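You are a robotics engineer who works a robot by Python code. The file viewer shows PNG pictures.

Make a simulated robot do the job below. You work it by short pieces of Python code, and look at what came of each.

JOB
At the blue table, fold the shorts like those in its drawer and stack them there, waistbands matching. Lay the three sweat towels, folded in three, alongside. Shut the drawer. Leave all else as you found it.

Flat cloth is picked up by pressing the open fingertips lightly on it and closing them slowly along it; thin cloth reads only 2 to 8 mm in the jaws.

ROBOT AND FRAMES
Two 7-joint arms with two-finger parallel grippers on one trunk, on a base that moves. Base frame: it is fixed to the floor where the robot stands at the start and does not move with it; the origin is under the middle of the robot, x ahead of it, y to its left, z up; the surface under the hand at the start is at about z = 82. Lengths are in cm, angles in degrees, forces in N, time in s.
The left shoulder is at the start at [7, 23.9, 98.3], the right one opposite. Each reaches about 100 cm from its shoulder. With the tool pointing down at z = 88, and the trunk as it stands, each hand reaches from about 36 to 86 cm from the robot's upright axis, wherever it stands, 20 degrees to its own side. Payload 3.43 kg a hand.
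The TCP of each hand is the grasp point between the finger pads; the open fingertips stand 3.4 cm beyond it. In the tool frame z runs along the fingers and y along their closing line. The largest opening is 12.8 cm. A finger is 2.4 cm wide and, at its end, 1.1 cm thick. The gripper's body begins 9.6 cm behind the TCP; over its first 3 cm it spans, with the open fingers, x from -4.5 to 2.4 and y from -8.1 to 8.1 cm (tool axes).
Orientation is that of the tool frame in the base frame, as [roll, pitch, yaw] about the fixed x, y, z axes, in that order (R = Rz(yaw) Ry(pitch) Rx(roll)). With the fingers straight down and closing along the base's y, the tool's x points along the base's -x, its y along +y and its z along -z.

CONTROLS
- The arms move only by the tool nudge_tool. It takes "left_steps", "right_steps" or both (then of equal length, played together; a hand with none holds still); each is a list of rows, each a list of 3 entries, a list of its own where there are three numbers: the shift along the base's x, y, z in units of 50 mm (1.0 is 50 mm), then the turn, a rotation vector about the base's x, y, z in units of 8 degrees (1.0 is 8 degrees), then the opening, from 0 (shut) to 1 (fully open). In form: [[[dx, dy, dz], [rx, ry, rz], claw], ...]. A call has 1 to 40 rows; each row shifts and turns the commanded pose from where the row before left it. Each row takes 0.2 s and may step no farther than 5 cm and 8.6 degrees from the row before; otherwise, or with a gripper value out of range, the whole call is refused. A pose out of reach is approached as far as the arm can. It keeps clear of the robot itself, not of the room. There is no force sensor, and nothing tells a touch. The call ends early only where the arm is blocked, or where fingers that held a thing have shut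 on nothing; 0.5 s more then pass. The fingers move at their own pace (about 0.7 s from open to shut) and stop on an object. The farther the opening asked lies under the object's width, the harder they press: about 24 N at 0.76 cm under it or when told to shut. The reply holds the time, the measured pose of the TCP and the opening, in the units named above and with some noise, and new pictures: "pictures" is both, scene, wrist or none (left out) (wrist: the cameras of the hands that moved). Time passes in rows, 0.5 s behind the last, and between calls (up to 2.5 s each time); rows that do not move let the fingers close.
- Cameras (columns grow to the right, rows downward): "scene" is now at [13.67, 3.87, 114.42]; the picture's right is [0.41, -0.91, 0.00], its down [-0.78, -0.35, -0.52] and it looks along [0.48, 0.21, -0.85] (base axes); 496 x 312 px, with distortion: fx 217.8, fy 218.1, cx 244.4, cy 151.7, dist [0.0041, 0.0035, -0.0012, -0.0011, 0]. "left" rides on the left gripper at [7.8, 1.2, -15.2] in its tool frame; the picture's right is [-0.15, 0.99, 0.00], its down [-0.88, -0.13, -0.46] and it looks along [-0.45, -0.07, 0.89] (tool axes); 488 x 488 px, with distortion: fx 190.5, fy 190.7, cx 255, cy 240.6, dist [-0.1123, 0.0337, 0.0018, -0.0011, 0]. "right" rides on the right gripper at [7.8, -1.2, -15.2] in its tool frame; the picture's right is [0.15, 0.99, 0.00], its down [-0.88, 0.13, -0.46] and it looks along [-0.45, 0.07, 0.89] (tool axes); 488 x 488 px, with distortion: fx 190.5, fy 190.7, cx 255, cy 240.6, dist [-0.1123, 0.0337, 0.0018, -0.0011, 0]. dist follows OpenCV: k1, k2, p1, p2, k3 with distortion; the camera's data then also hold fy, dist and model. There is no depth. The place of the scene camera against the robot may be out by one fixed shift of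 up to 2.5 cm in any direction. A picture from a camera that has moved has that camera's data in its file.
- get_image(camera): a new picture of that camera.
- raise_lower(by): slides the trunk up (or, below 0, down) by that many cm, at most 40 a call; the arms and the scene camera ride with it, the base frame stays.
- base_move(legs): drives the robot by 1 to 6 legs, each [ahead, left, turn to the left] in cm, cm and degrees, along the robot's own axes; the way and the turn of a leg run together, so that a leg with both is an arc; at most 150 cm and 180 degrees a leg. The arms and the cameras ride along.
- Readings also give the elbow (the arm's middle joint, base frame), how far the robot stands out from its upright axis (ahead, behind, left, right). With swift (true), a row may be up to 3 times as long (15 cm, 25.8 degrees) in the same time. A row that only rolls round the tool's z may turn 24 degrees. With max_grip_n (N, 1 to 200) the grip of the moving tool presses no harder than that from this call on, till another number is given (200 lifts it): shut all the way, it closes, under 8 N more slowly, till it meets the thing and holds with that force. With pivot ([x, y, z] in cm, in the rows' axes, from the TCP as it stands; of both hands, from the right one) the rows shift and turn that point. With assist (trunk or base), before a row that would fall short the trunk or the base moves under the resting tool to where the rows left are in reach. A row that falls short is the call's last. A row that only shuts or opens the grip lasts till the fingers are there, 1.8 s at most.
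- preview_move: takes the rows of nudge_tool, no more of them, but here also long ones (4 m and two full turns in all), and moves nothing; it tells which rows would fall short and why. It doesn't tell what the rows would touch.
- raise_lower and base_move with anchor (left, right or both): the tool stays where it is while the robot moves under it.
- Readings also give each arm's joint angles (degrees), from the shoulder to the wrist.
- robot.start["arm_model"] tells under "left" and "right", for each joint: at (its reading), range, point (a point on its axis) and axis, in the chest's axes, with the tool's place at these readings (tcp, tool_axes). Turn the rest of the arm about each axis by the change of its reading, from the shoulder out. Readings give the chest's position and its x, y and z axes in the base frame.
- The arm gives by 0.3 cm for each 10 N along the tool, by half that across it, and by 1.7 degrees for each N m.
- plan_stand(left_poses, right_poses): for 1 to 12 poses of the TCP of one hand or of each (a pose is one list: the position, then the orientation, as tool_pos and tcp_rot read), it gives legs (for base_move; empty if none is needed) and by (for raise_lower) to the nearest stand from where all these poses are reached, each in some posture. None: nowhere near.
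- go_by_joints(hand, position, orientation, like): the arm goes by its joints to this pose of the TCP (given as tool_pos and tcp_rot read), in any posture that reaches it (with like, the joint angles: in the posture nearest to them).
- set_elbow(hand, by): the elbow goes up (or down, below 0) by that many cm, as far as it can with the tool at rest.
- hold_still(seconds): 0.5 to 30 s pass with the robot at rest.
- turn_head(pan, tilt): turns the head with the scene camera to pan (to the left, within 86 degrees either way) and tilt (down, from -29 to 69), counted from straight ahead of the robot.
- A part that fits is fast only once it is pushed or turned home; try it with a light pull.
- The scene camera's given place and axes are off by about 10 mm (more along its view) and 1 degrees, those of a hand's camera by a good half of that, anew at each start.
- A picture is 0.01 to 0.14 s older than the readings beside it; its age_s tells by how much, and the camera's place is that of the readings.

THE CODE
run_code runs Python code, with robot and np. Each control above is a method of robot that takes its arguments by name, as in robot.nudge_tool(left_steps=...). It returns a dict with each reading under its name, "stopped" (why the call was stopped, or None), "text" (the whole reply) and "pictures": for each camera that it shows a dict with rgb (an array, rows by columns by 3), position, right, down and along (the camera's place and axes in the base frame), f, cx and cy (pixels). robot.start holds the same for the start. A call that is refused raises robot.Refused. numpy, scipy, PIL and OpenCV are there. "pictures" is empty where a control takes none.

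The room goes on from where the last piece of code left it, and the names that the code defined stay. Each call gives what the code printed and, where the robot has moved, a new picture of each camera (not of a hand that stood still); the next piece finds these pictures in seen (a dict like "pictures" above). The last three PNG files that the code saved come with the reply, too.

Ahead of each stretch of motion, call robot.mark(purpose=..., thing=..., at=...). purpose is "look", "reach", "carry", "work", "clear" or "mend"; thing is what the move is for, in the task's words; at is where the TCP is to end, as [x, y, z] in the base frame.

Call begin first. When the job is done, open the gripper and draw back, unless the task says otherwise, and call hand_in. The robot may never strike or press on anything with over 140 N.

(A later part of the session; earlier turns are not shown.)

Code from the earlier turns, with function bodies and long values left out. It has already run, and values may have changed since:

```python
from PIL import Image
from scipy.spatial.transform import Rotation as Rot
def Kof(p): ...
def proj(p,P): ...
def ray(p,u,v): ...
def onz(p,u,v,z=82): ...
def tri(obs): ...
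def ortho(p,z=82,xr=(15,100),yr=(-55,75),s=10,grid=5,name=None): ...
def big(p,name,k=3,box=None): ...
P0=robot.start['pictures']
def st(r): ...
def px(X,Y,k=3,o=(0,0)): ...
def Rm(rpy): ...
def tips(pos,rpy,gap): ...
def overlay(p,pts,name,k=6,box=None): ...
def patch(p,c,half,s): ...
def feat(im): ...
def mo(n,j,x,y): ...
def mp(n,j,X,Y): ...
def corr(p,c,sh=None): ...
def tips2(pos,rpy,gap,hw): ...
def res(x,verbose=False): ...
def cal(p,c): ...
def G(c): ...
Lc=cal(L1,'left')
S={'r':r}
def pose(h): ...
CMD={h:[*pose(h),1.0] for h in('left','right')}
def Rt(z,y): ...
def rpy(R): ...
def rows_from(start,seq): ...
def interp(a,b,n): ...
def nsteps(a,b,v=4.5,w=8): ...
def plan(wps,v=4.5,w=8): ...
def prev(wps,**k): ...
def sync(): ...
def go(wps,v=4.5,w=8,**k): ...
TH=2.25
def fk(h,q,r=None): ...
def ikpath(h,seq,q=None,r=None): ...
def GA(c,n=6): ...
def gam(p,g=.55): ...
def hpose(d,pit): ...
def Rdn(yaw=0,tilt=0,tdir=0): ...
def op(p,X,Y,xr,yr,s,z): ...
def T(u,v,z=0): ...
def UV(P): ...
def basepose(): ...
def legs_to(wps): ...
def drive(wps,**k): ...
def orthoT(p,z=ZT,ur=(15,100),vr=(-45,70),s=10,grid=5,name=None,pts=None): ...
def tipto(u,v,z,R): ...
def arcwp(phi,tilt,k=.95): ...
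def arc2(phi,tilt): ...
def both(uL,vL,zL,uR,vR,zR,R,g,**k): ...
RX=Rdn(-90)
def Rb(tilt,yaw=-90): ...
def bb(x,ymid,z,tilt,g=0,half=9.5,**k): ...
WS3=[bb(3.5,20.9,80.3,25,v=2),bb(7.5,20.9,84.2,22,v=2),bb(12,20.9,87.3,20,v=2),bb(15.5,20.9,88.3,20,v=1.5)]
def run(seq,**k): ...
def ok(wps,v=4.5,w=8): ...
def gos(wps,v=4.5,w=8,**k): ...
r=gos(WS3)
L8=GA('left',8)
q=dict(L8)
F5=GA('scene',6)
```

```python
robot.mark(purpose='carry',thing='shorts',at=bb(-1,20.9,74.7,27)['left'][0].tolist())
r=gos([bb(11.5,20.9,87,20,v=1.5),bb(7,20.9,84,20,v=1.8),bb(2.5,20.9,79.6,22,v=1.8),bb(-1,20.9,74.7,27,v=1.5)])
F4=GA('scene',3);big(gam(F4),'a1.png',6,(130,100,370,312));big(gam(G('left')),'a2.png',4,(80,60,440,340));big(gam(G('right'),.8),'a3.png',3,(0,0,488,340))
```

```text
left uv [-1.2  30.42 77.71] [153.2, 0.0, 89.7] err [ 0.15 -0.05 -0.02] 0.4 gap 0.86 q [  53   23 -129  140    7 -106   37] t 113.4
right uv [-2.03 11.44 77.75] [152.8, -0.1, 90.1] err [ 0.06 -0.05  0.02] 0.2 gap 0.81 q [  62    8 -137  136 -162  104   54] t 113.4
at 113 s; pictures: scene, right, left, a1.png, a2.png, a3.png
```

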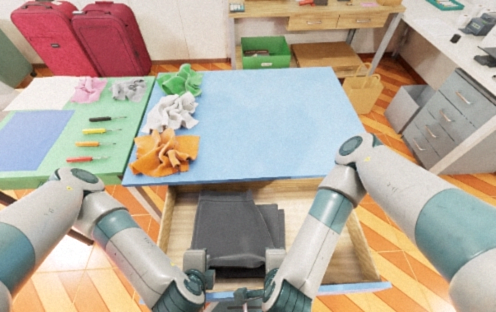

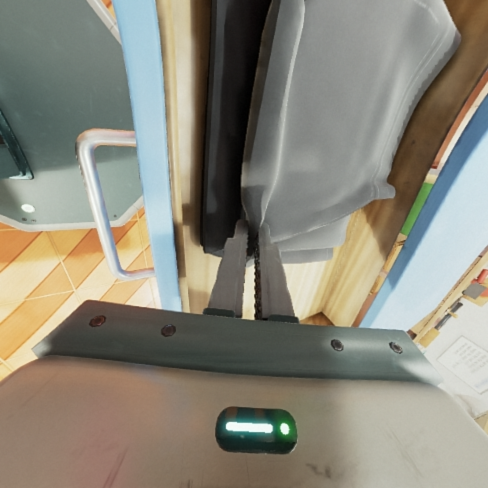

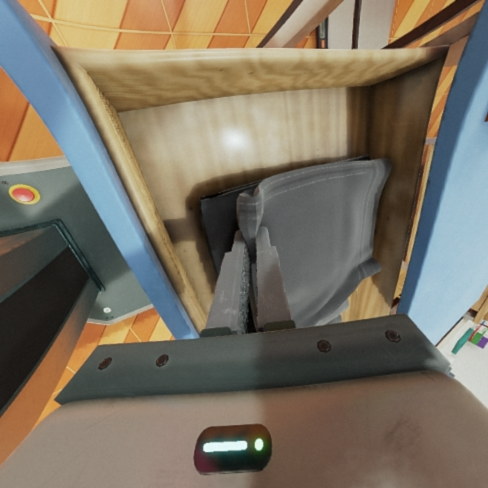

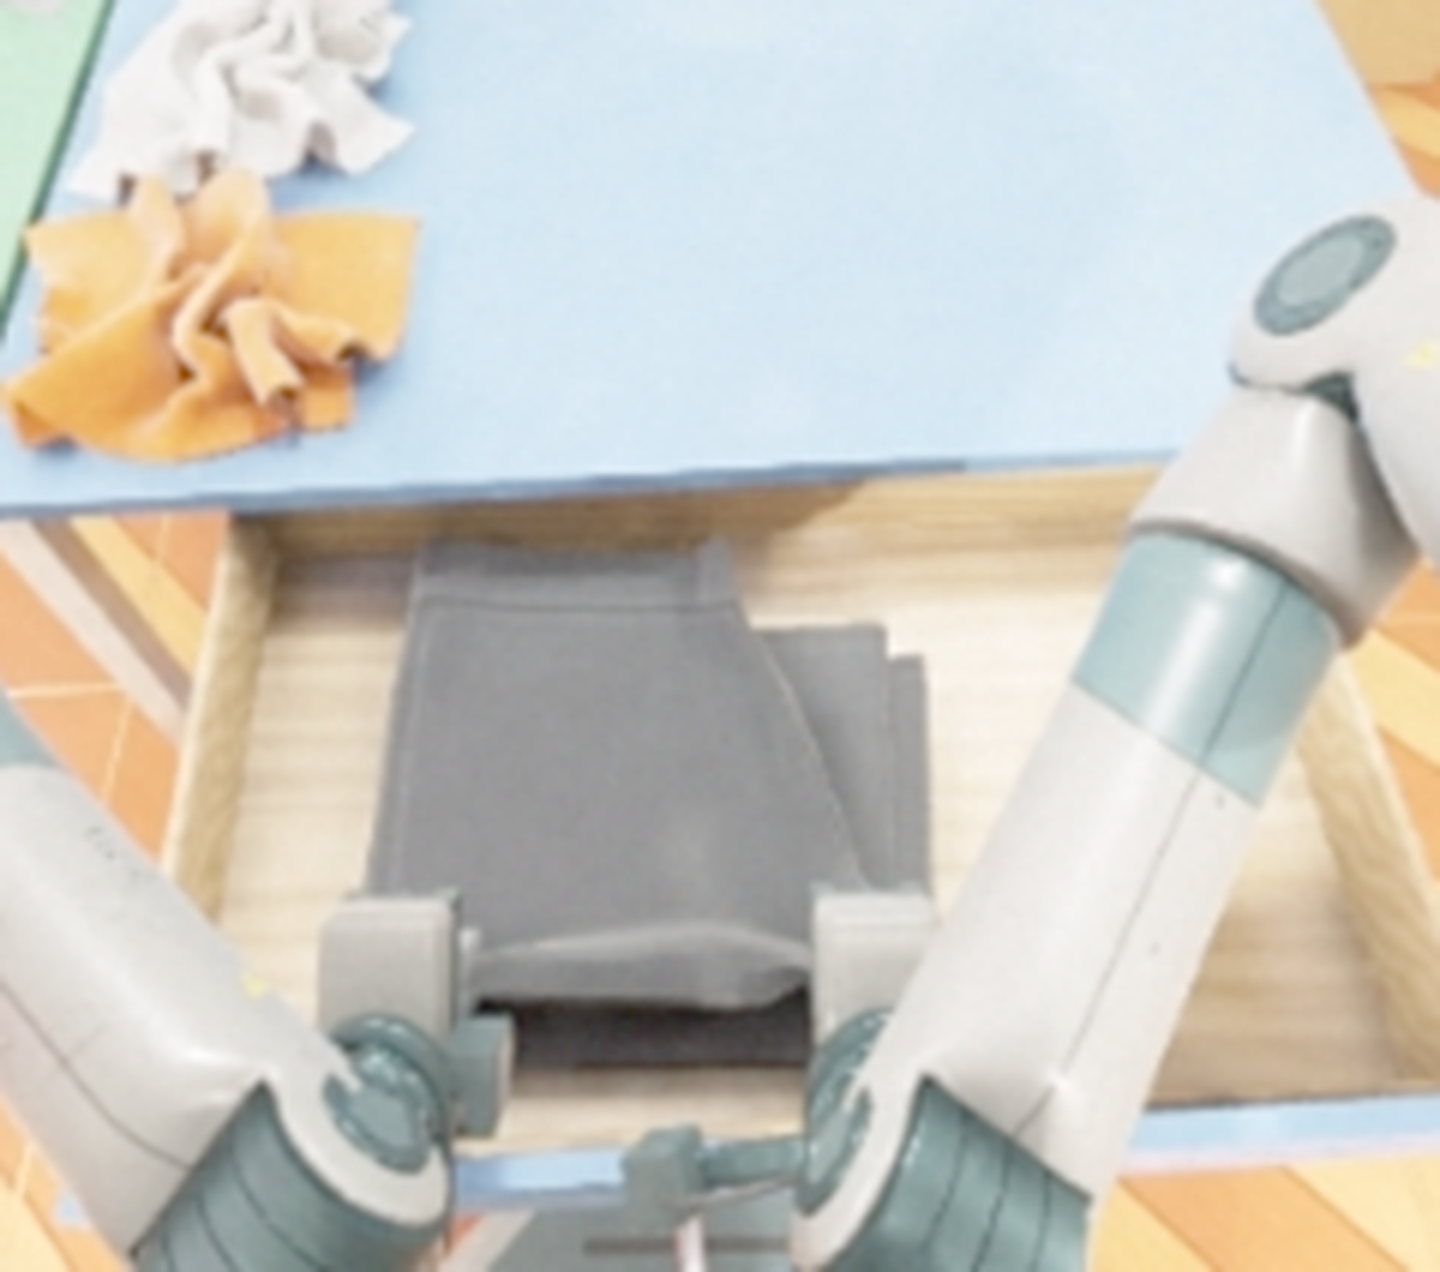

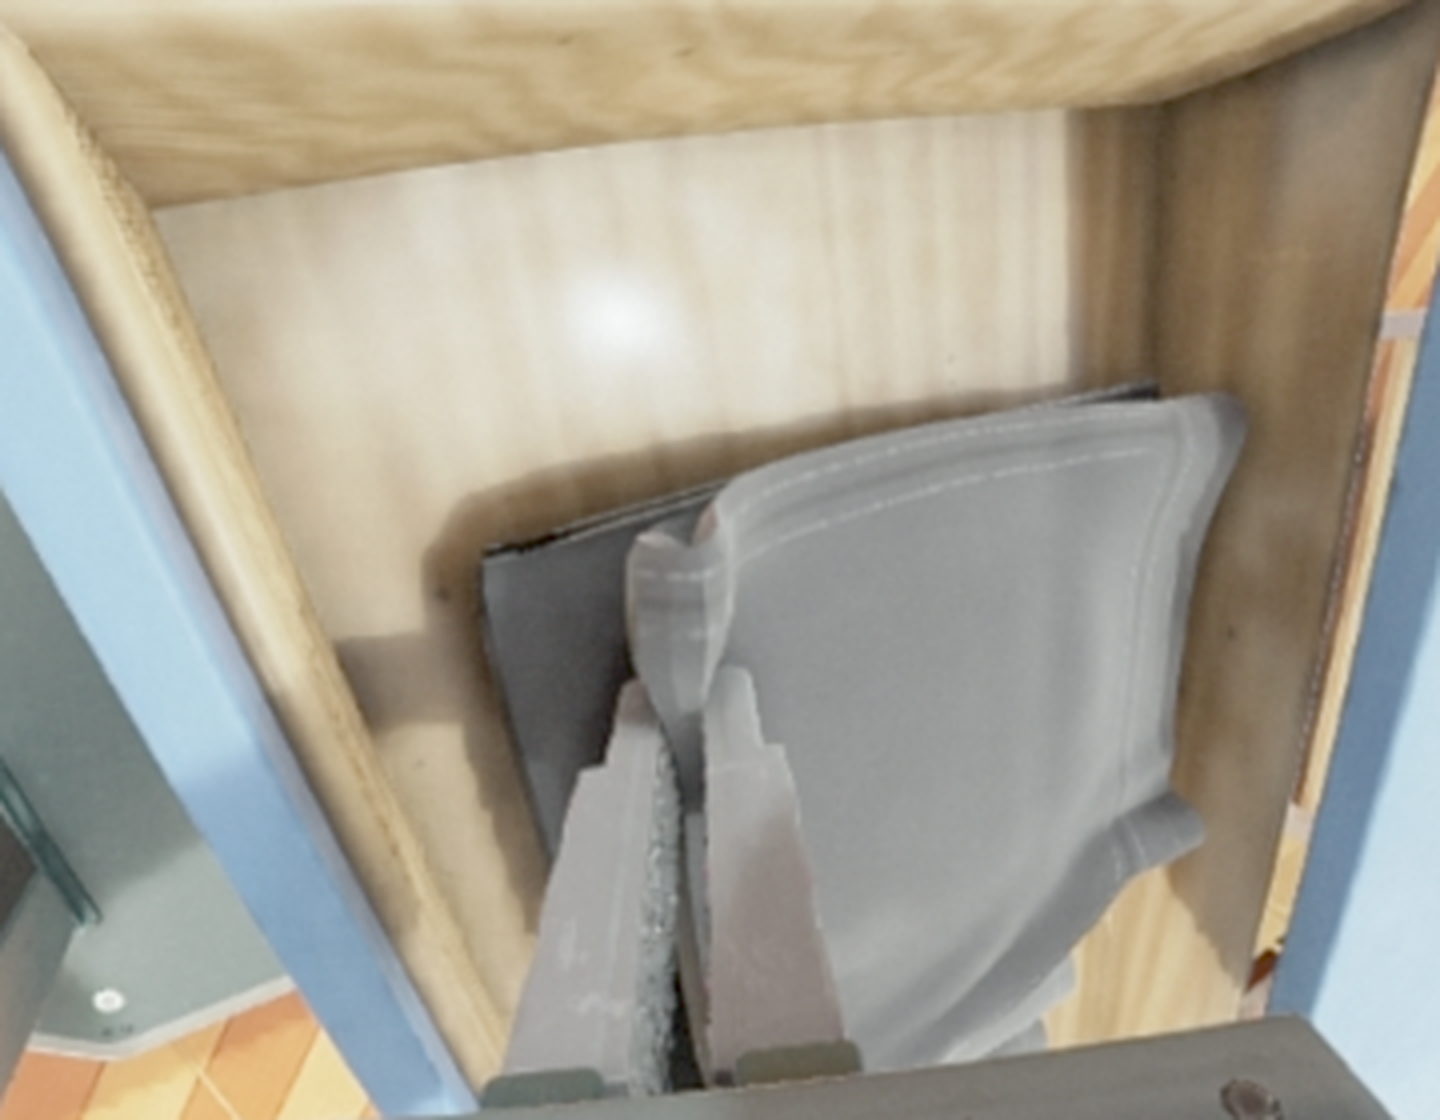

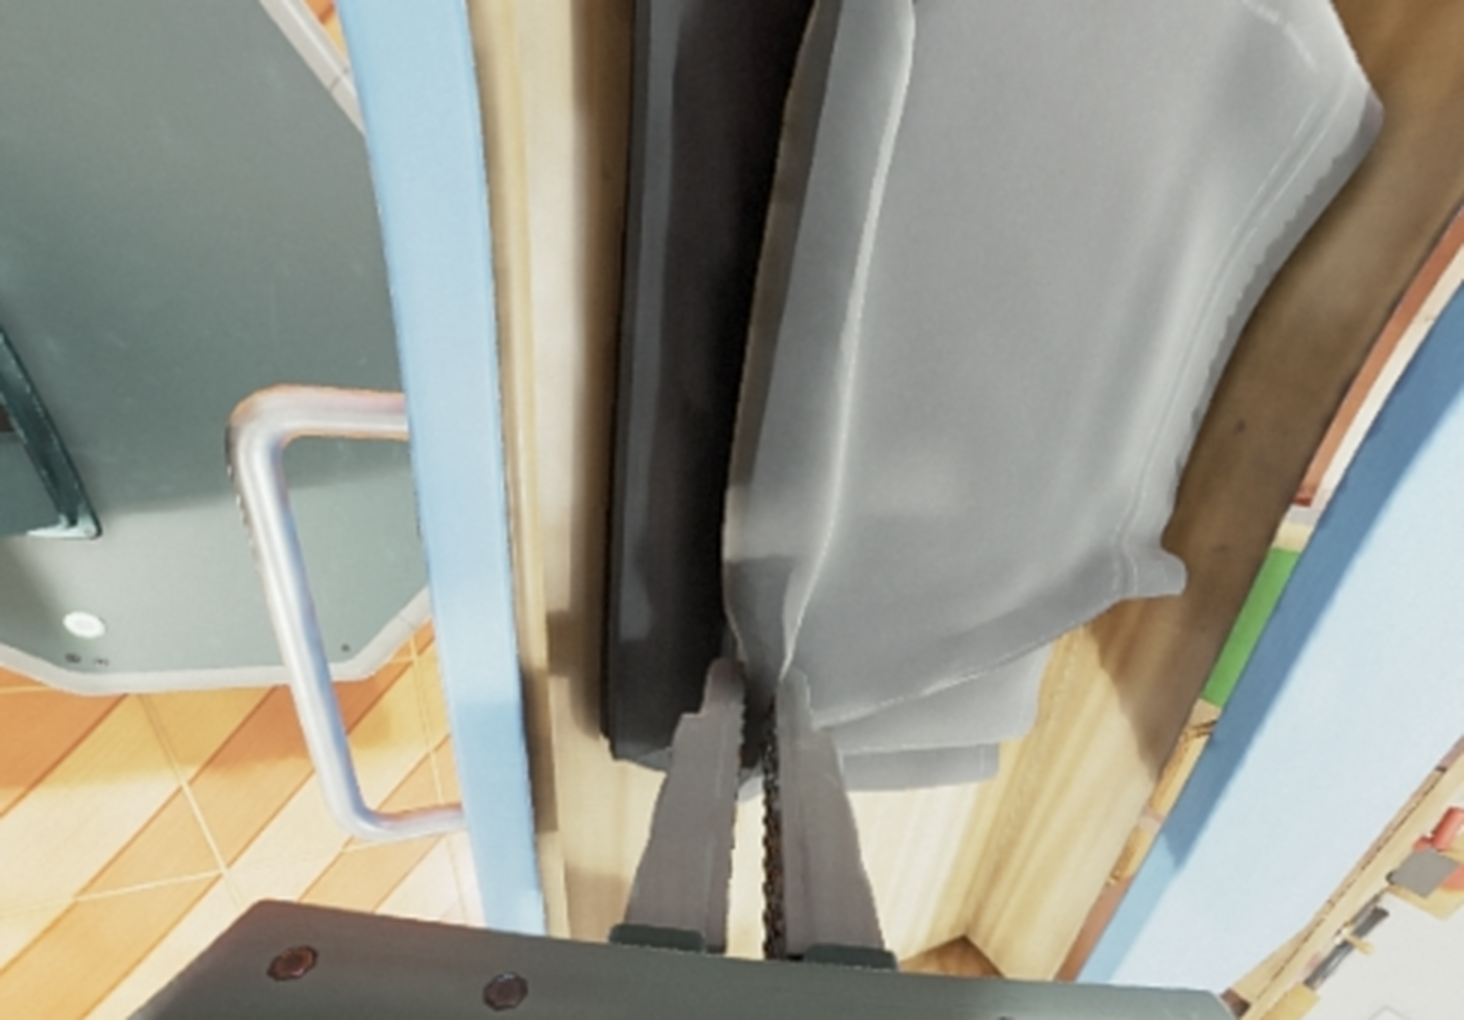

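```python
robot.mark(purpose='clear',thing='shorts',at=[14,33,98])
r=gos([bb(-1.5,20.9,74.7,22,.2,n=3),bb(-2.9,20.9,75.3,10,.24,n=3),bb(-3,20.9,80,3,.24,v=2),bb(2,20.9,86,0,.3),bb(22,20.9,98,0,.4,half=16)])
F6=GA('scene',4);ortho(gam(F6),z=73,xr=(-15,35),yr=(-25,55),s=16,name='o1.png');big(gam(GA('left',3)),'a2.png',3);big(gam(GA('right',3),.8),'a3.png',3)
```

```text
left uv [ 23.55  36.   101.35] [-179.8, 0.1, 90.1] err [ 0.12  0.   -0.05] 0.2 gap 5.2 q [ 92  42 -98 117  88 -83 -14] t 118.1
right uv [ 22.22   3.96 101.41] [179.9, 0.0, 89.9] err [ 0.05 -0.07  0.01] 0.1 gap 5.1 q [ 102   33 -112  116  -87   72  -10] t 118.1
at 118 s; pictures: scene, right, left, o1.png, a2.png, a3.png
```

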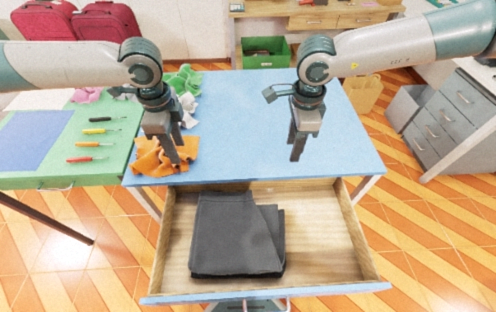

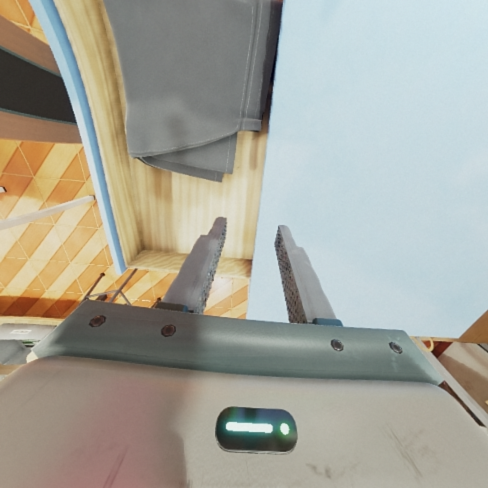

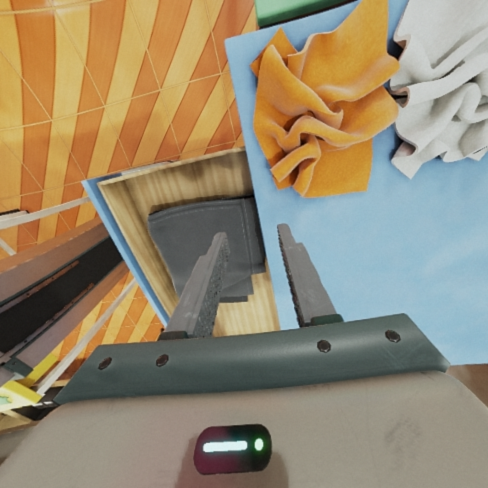

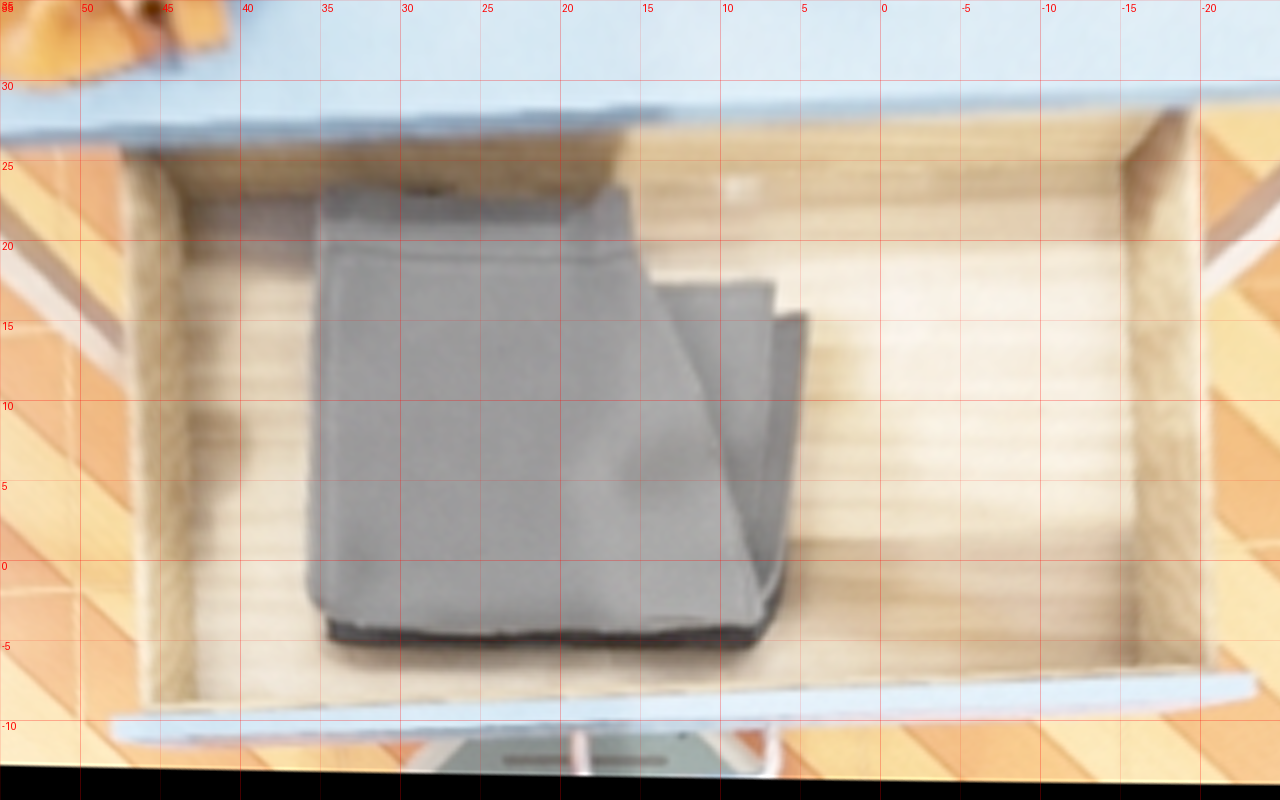

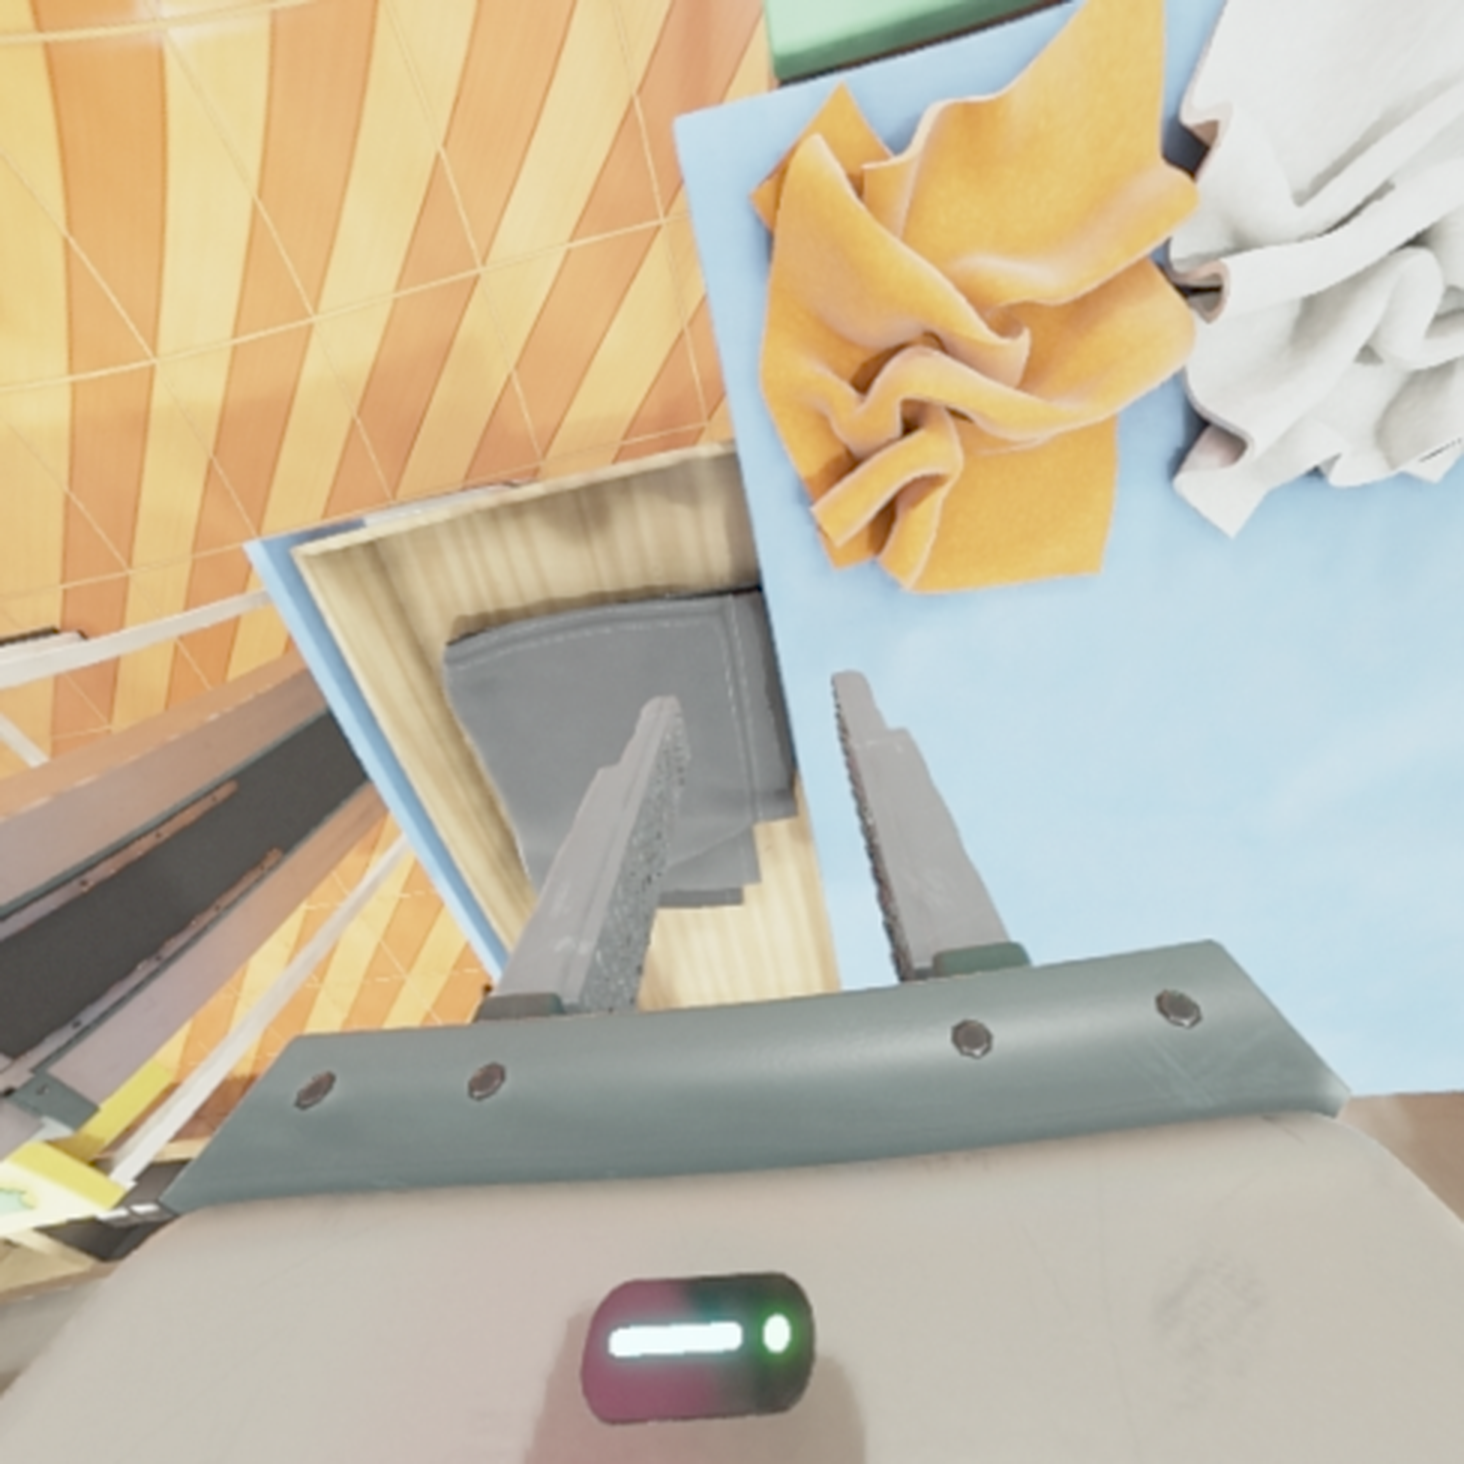

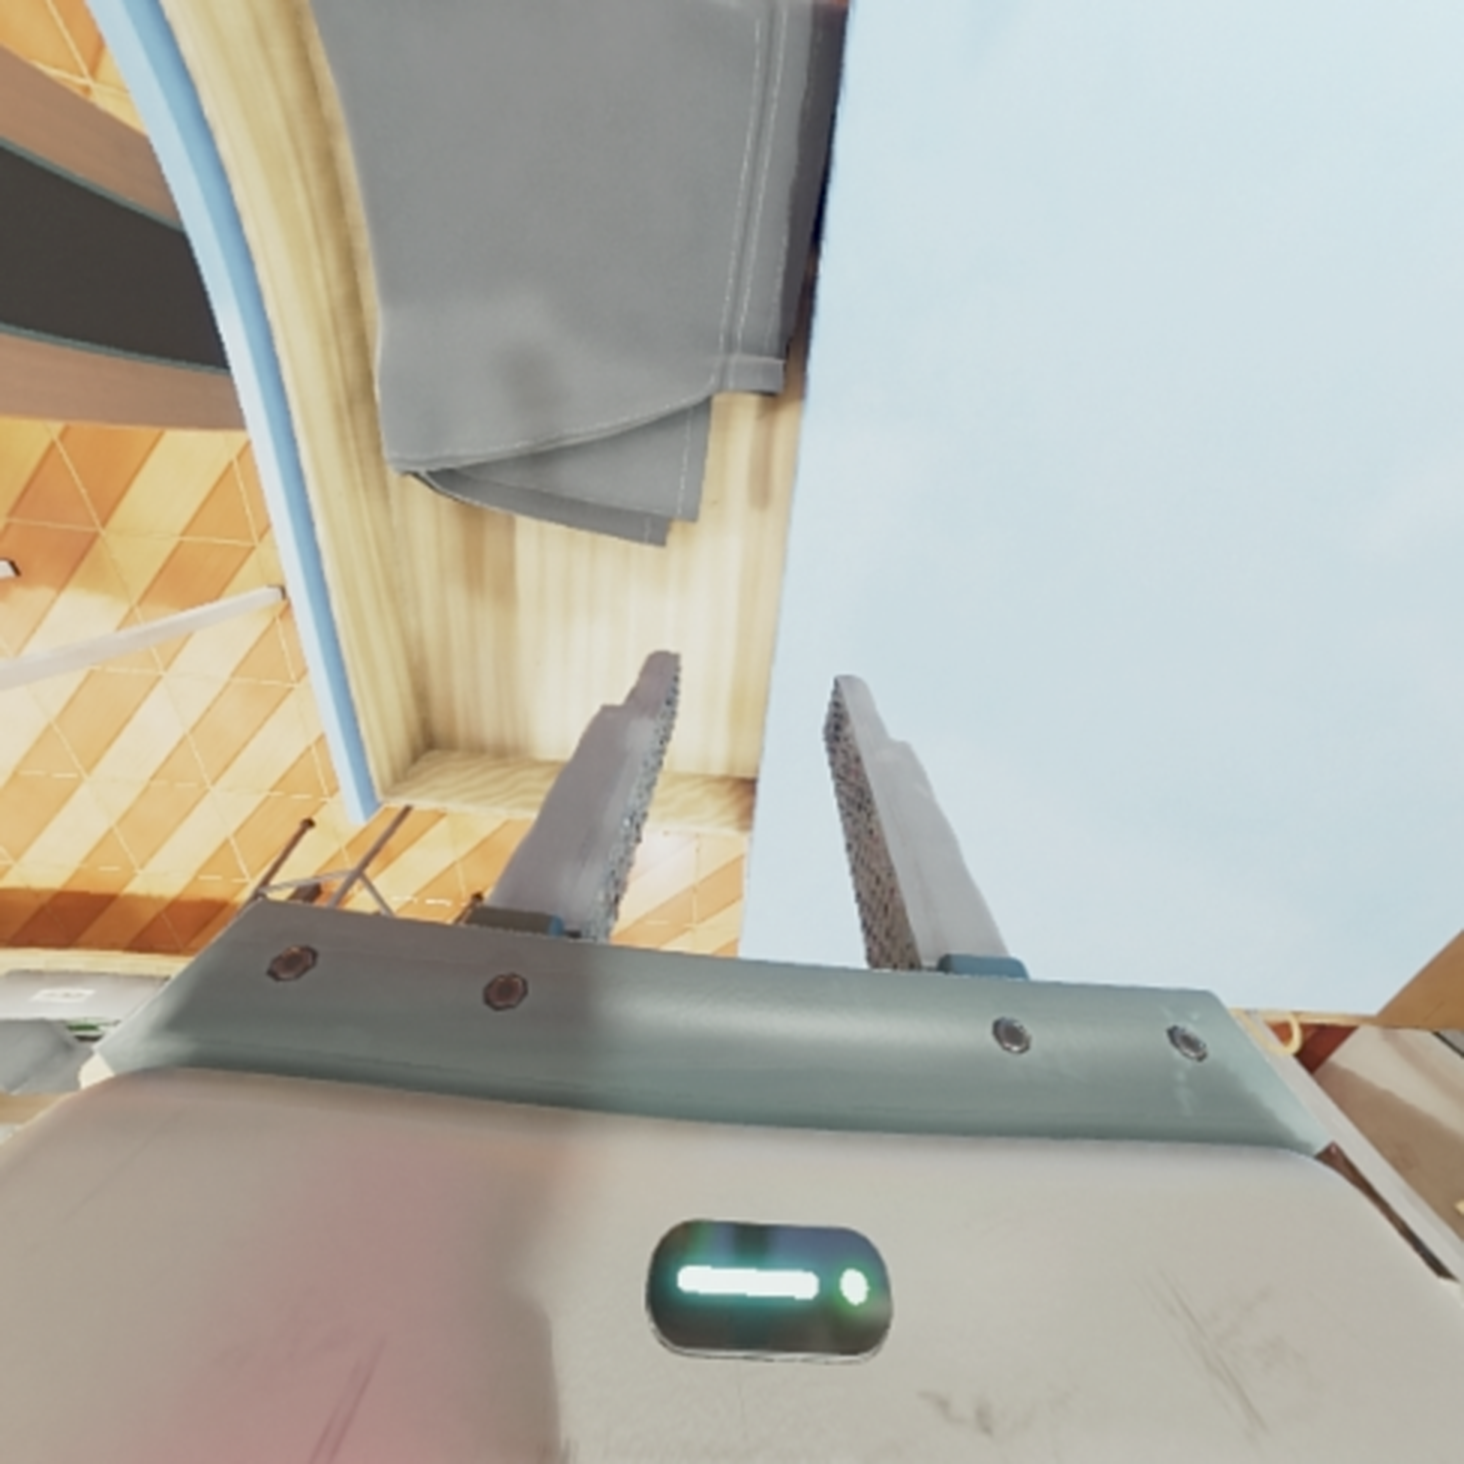

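```python
L9=GA('left',4);L0c=cal(P0['left'],'left')
orthoT(L9,82.2,(20,66),(26,66),24,name='o1.png');orthoT(Lc,82.2,(20,96),(26,66),18,name='o2.png');orthoT(L0c,82.2,(24,76),(26,66),24,name='o3.png')
```

```text
at 118 s; pictures: o1.png, o2.png, o3.png
```

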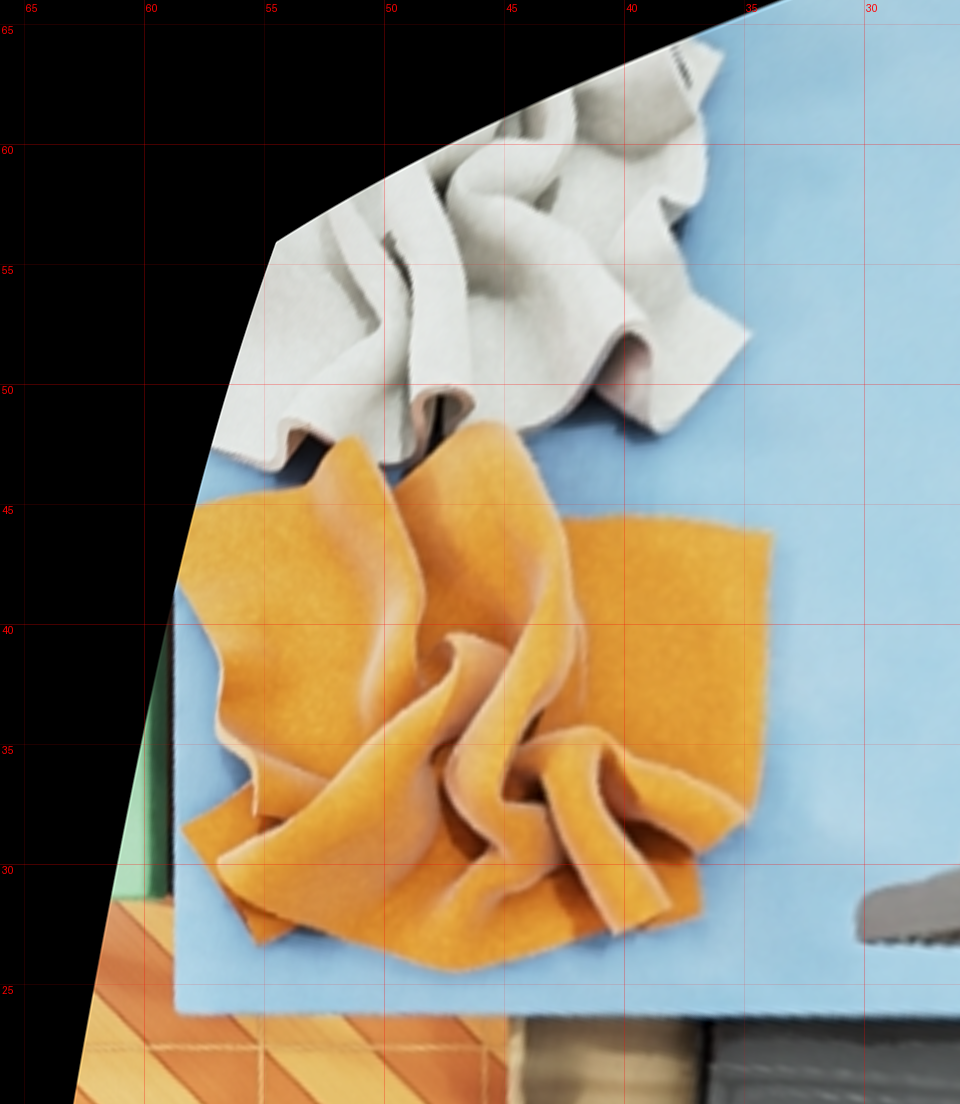

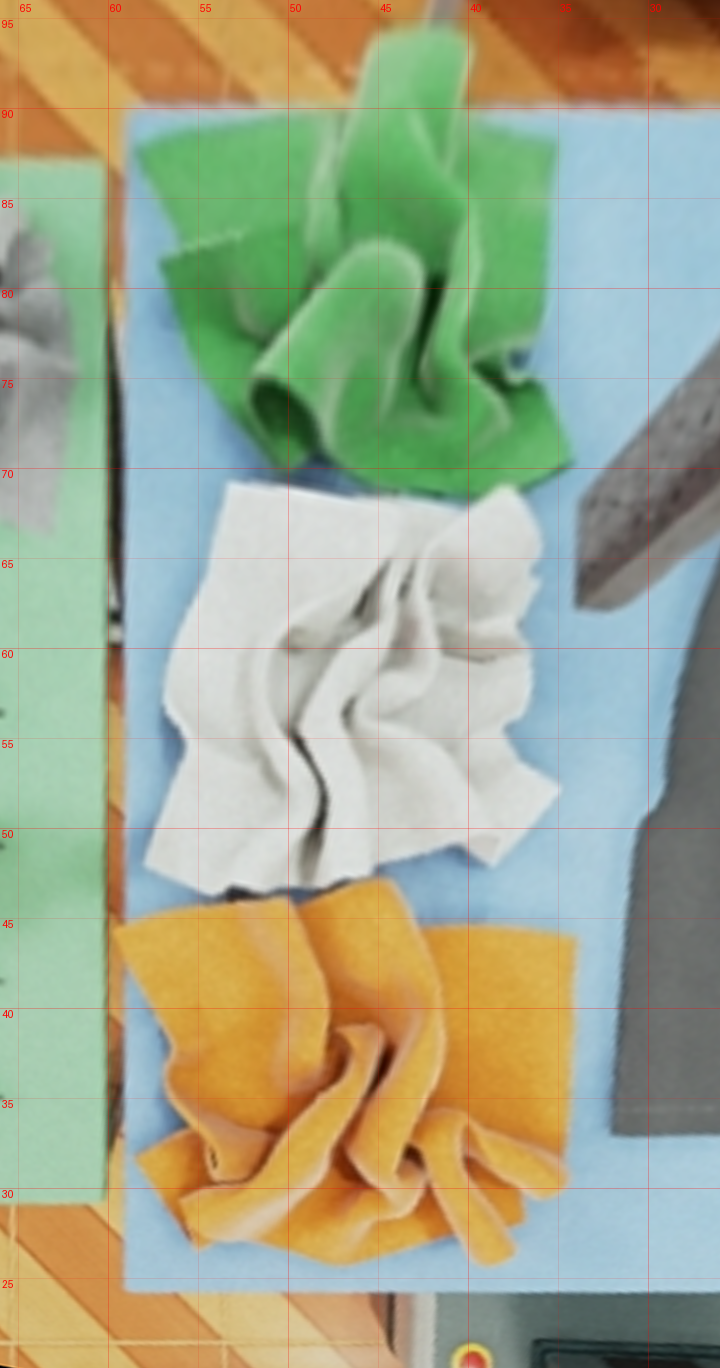

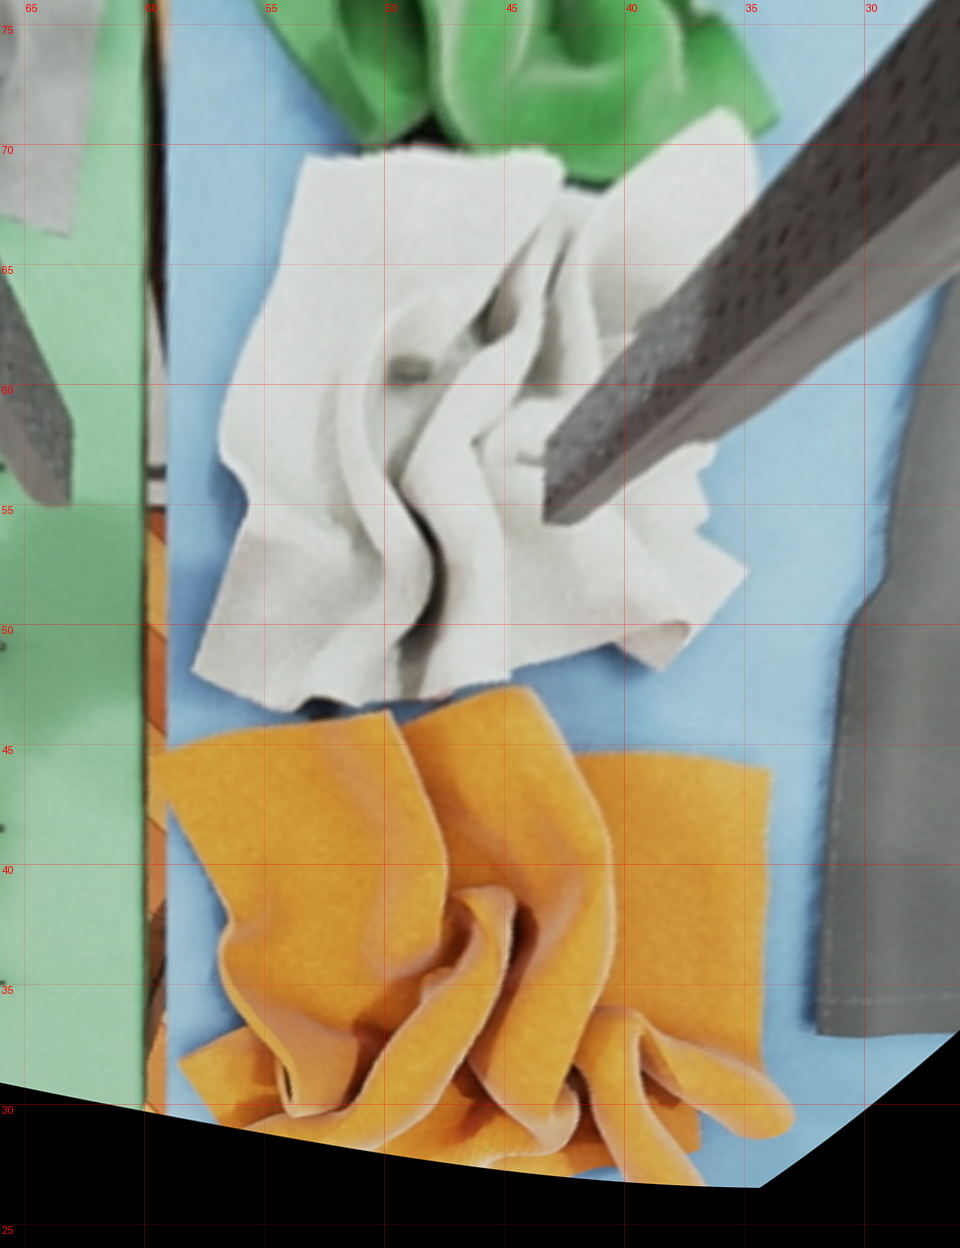

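```python
P=T(-13.5,20)
robot.mark(purpose='reach',thing='orange sweat towel',at=T(41,56.3,85.3).tolist())
r=drive([(P[0],P[1],TH)])
g46=4.6/12.8
r=gos([both(41.5,56.3,89,41,36,89,RX,g46)])
La=GA('left',3);Ra=GA('right',3)
orthoT(La,82.2,(28,54),(42,68),30,name='o1.png');orthoT(Ra,82.2,(28,54),(24,50),30,name='o2.png')
```

```text
stopped: None | clock: 120.2 | left_tool_pos: [38.07, 40.55, 101.3] | left_tcp_rot: [-179.7, 0.1, 92.8] | left_finger_gap: 5.2 | right_tool_pos: [39.58, 8.61, 101.32] | right_tcp_rot: [180.0, 0.0, 92.7] | right_finger_gap: 5.1 | robot x, y, heading: [-14.31, 20.01, 2.5] | chest position: [-13.56, 19.93, 128.42]
left uv [41.47 56.31 92.5 ] [180.0, -0.2, 92.3] err [-0.03  0.    0.1 ] 0.2 gap 4.6 q [  85   58 -103  109   82  -75  -38] t 123.4
right uv [40.96 35.97 92.5 ] [179.9, -0.1, 92.1] err [-0.04 -0.03  0.1 ] 0.2 gap 4.5 q [  90   -5 -109   82  -88   71   -2] t 123.4
at 123 s; pictures: scene, right, left, o1.png, o2.png
```

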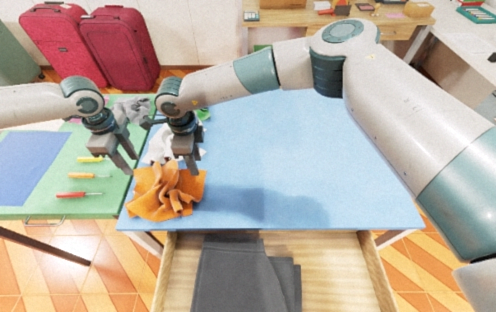

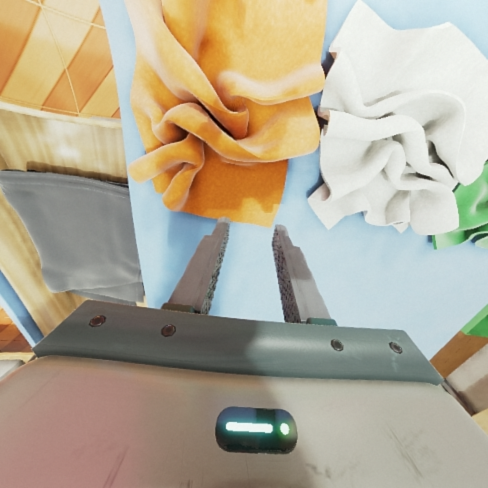

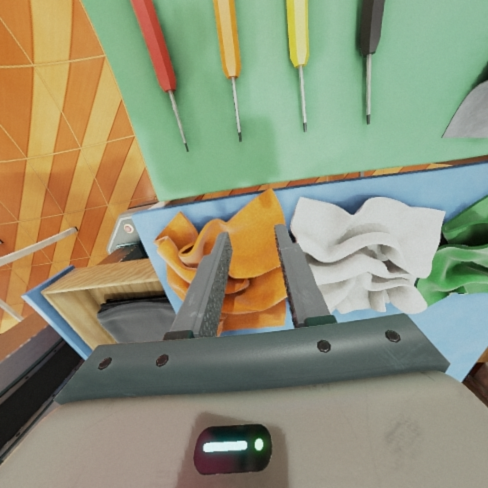

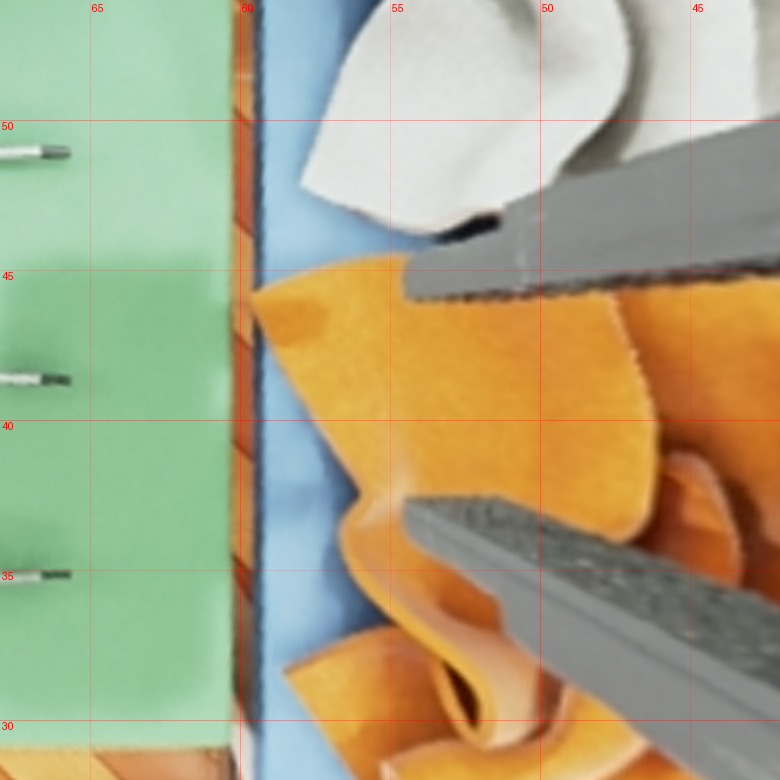

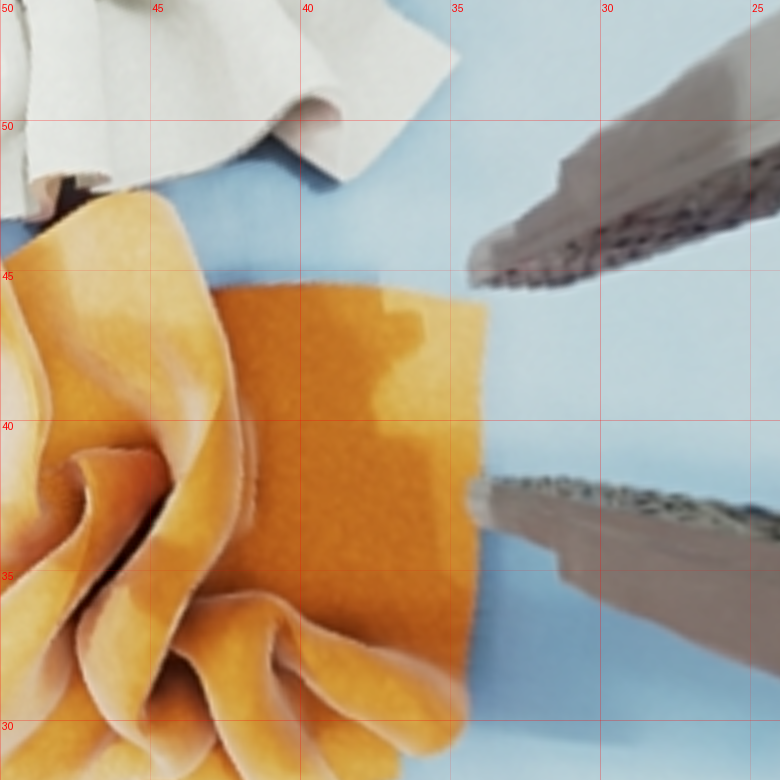

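```python
def H(h,u,v,z,yaw,g,tilt=0,tdir=0):
    R=Rdn(yaw,tilt,tdir); return {h:(tipto(u,v,z,R),R,g)}
def LR(l,r_,**k): return {**H('left',*l),**H('right',*r_),**k}
def pinch(l,r_,gap=4.5,zc=81.9,hover=None):
    """l,r_: (u,v,yaw,(du,dv) unit vector toward the inner finger)"""
    W=[];g=gap/12.8
    def w(z,g_,s,**k):
        o=dict(k)
        for h,a_ in(('left',l),('right',r_)):
            if a_ is not None: o.update(H(h,a_[0]+a_[3][0]*s,a_[1]+a_[3][1]*s,z,a_[2],g_))
        return o
    if hover: W.append(w(hover,g,0))
    W+=[w(zc+1.3,g,0,v=2.5),w(zc,g,0,v=.7),w(zc,0,gap/2-.4,n=int(round(gap/.6))),{'n':2}]
    return W
def wrist(k=5,box=(140,140,370,310)):
    im=[Image.fromarray(G(c)['rgb']).crop(box) for c in('left','right')]
    M=Image.new('RGB',(im[0].width*2,im[0].height));M.paste(im[0],(0,0));M.paste(im[1],(im[0].width,0));M.resize((int(M.width*k*.65),int(M.height*k*.65)),Image.LANCZOS).save('w.png')
r=gos(pinch((42.1,56.2,-68,(-.93,-.37)),(41,35.9,-90,(-1,0))))
wrist()
```

```text
left uv [40.49 55.49 85.77] [179.8, 0.1, 114.5] err [ 0.11 -0.02  0.47] 0.3 gap 0.73 q [  77   56 -102  107   75  -70  -14] t 126.7
right uv [39.17 35.91 85.77] [179.5, -0.1, 92.0] err [0.02 0.01 0.47] 0.6 gap 0.7 q [  84   -7 -113   82  -94   67    1] t 126.7
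at 127 s; pictures: scene, right, left, w.png
```

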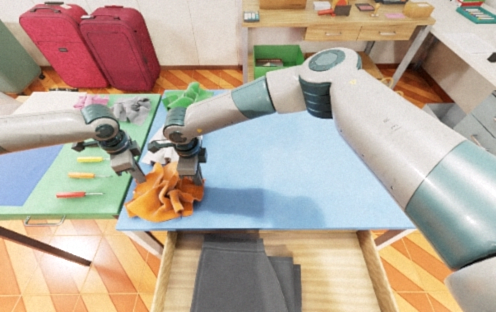

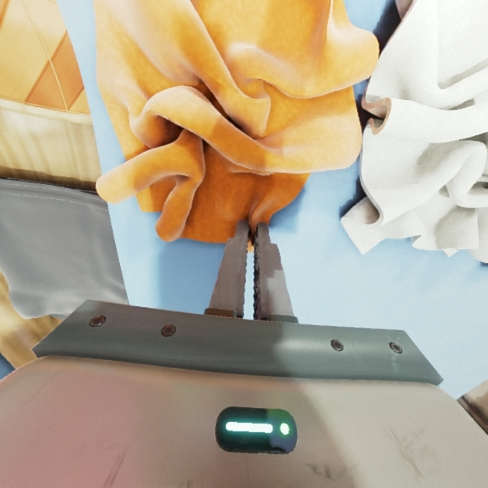

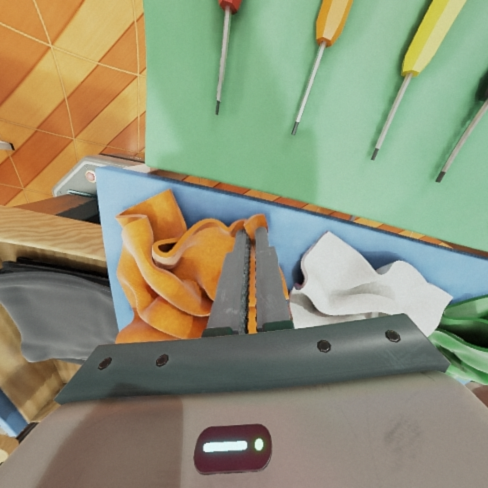

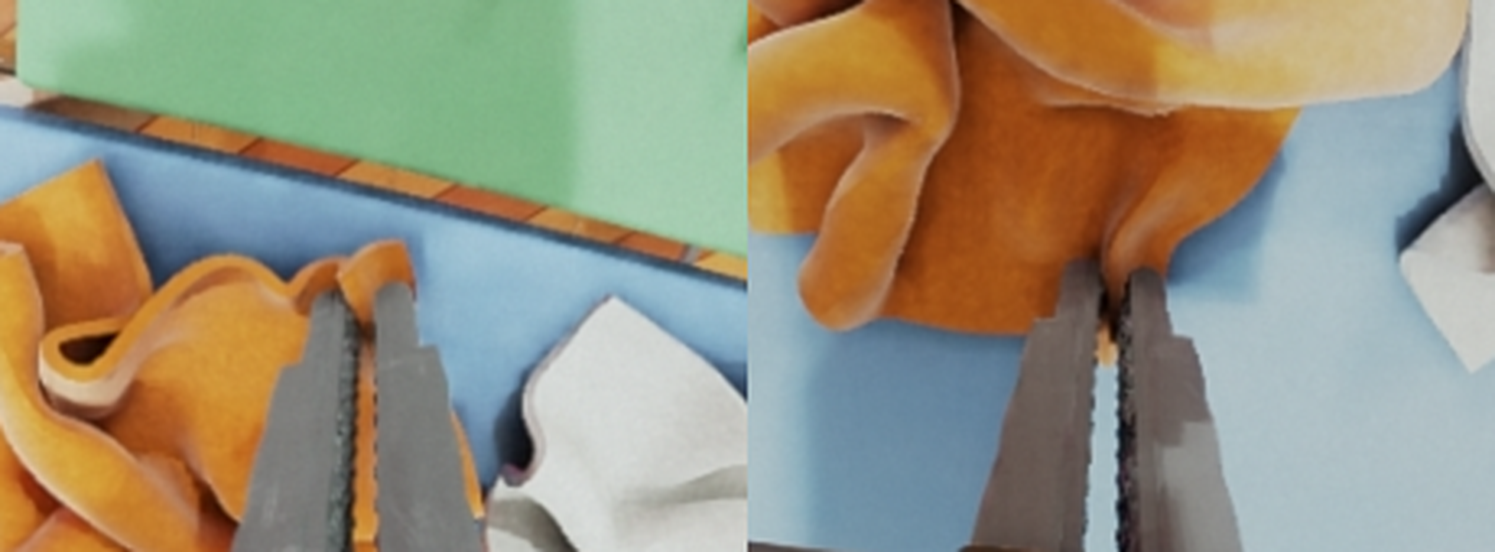

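```python
robot.mark(purpose='work',thing='orange sweat towel',at=T(40,27,113).tolist())
r=gos([LR((39,54,90,-75,0),(38,33,90,-90,0),v=2),LR((39,45,103,-90,0),(39,21,103,-90,0),v=3),LR((41,27,110,-90,0),(41,-1,110,-90,0),v=3.5)])
Sa=GA('scene',3);big(Sa,'a1.png',5,(130,20,430,260))
```

```text
left uv [ 40.96  26.98 113.55] [179.7, -0.1, 92.5] err [-0.04 -0.02  0.15] 0.4 gap 0.6 q [102  25 -91 108 101 -90  -7] t 131.8
right uv [ 40.96  -1.09 113.54] [179.8, -0.1, 92.0] err [-0.04 -0.09  0.14] 0.3 gap 0.62 q [ 111   44 -104  115  -76   85  -22] t 131.8
at 132 s; pictures: scene, right, left, a1.png
```

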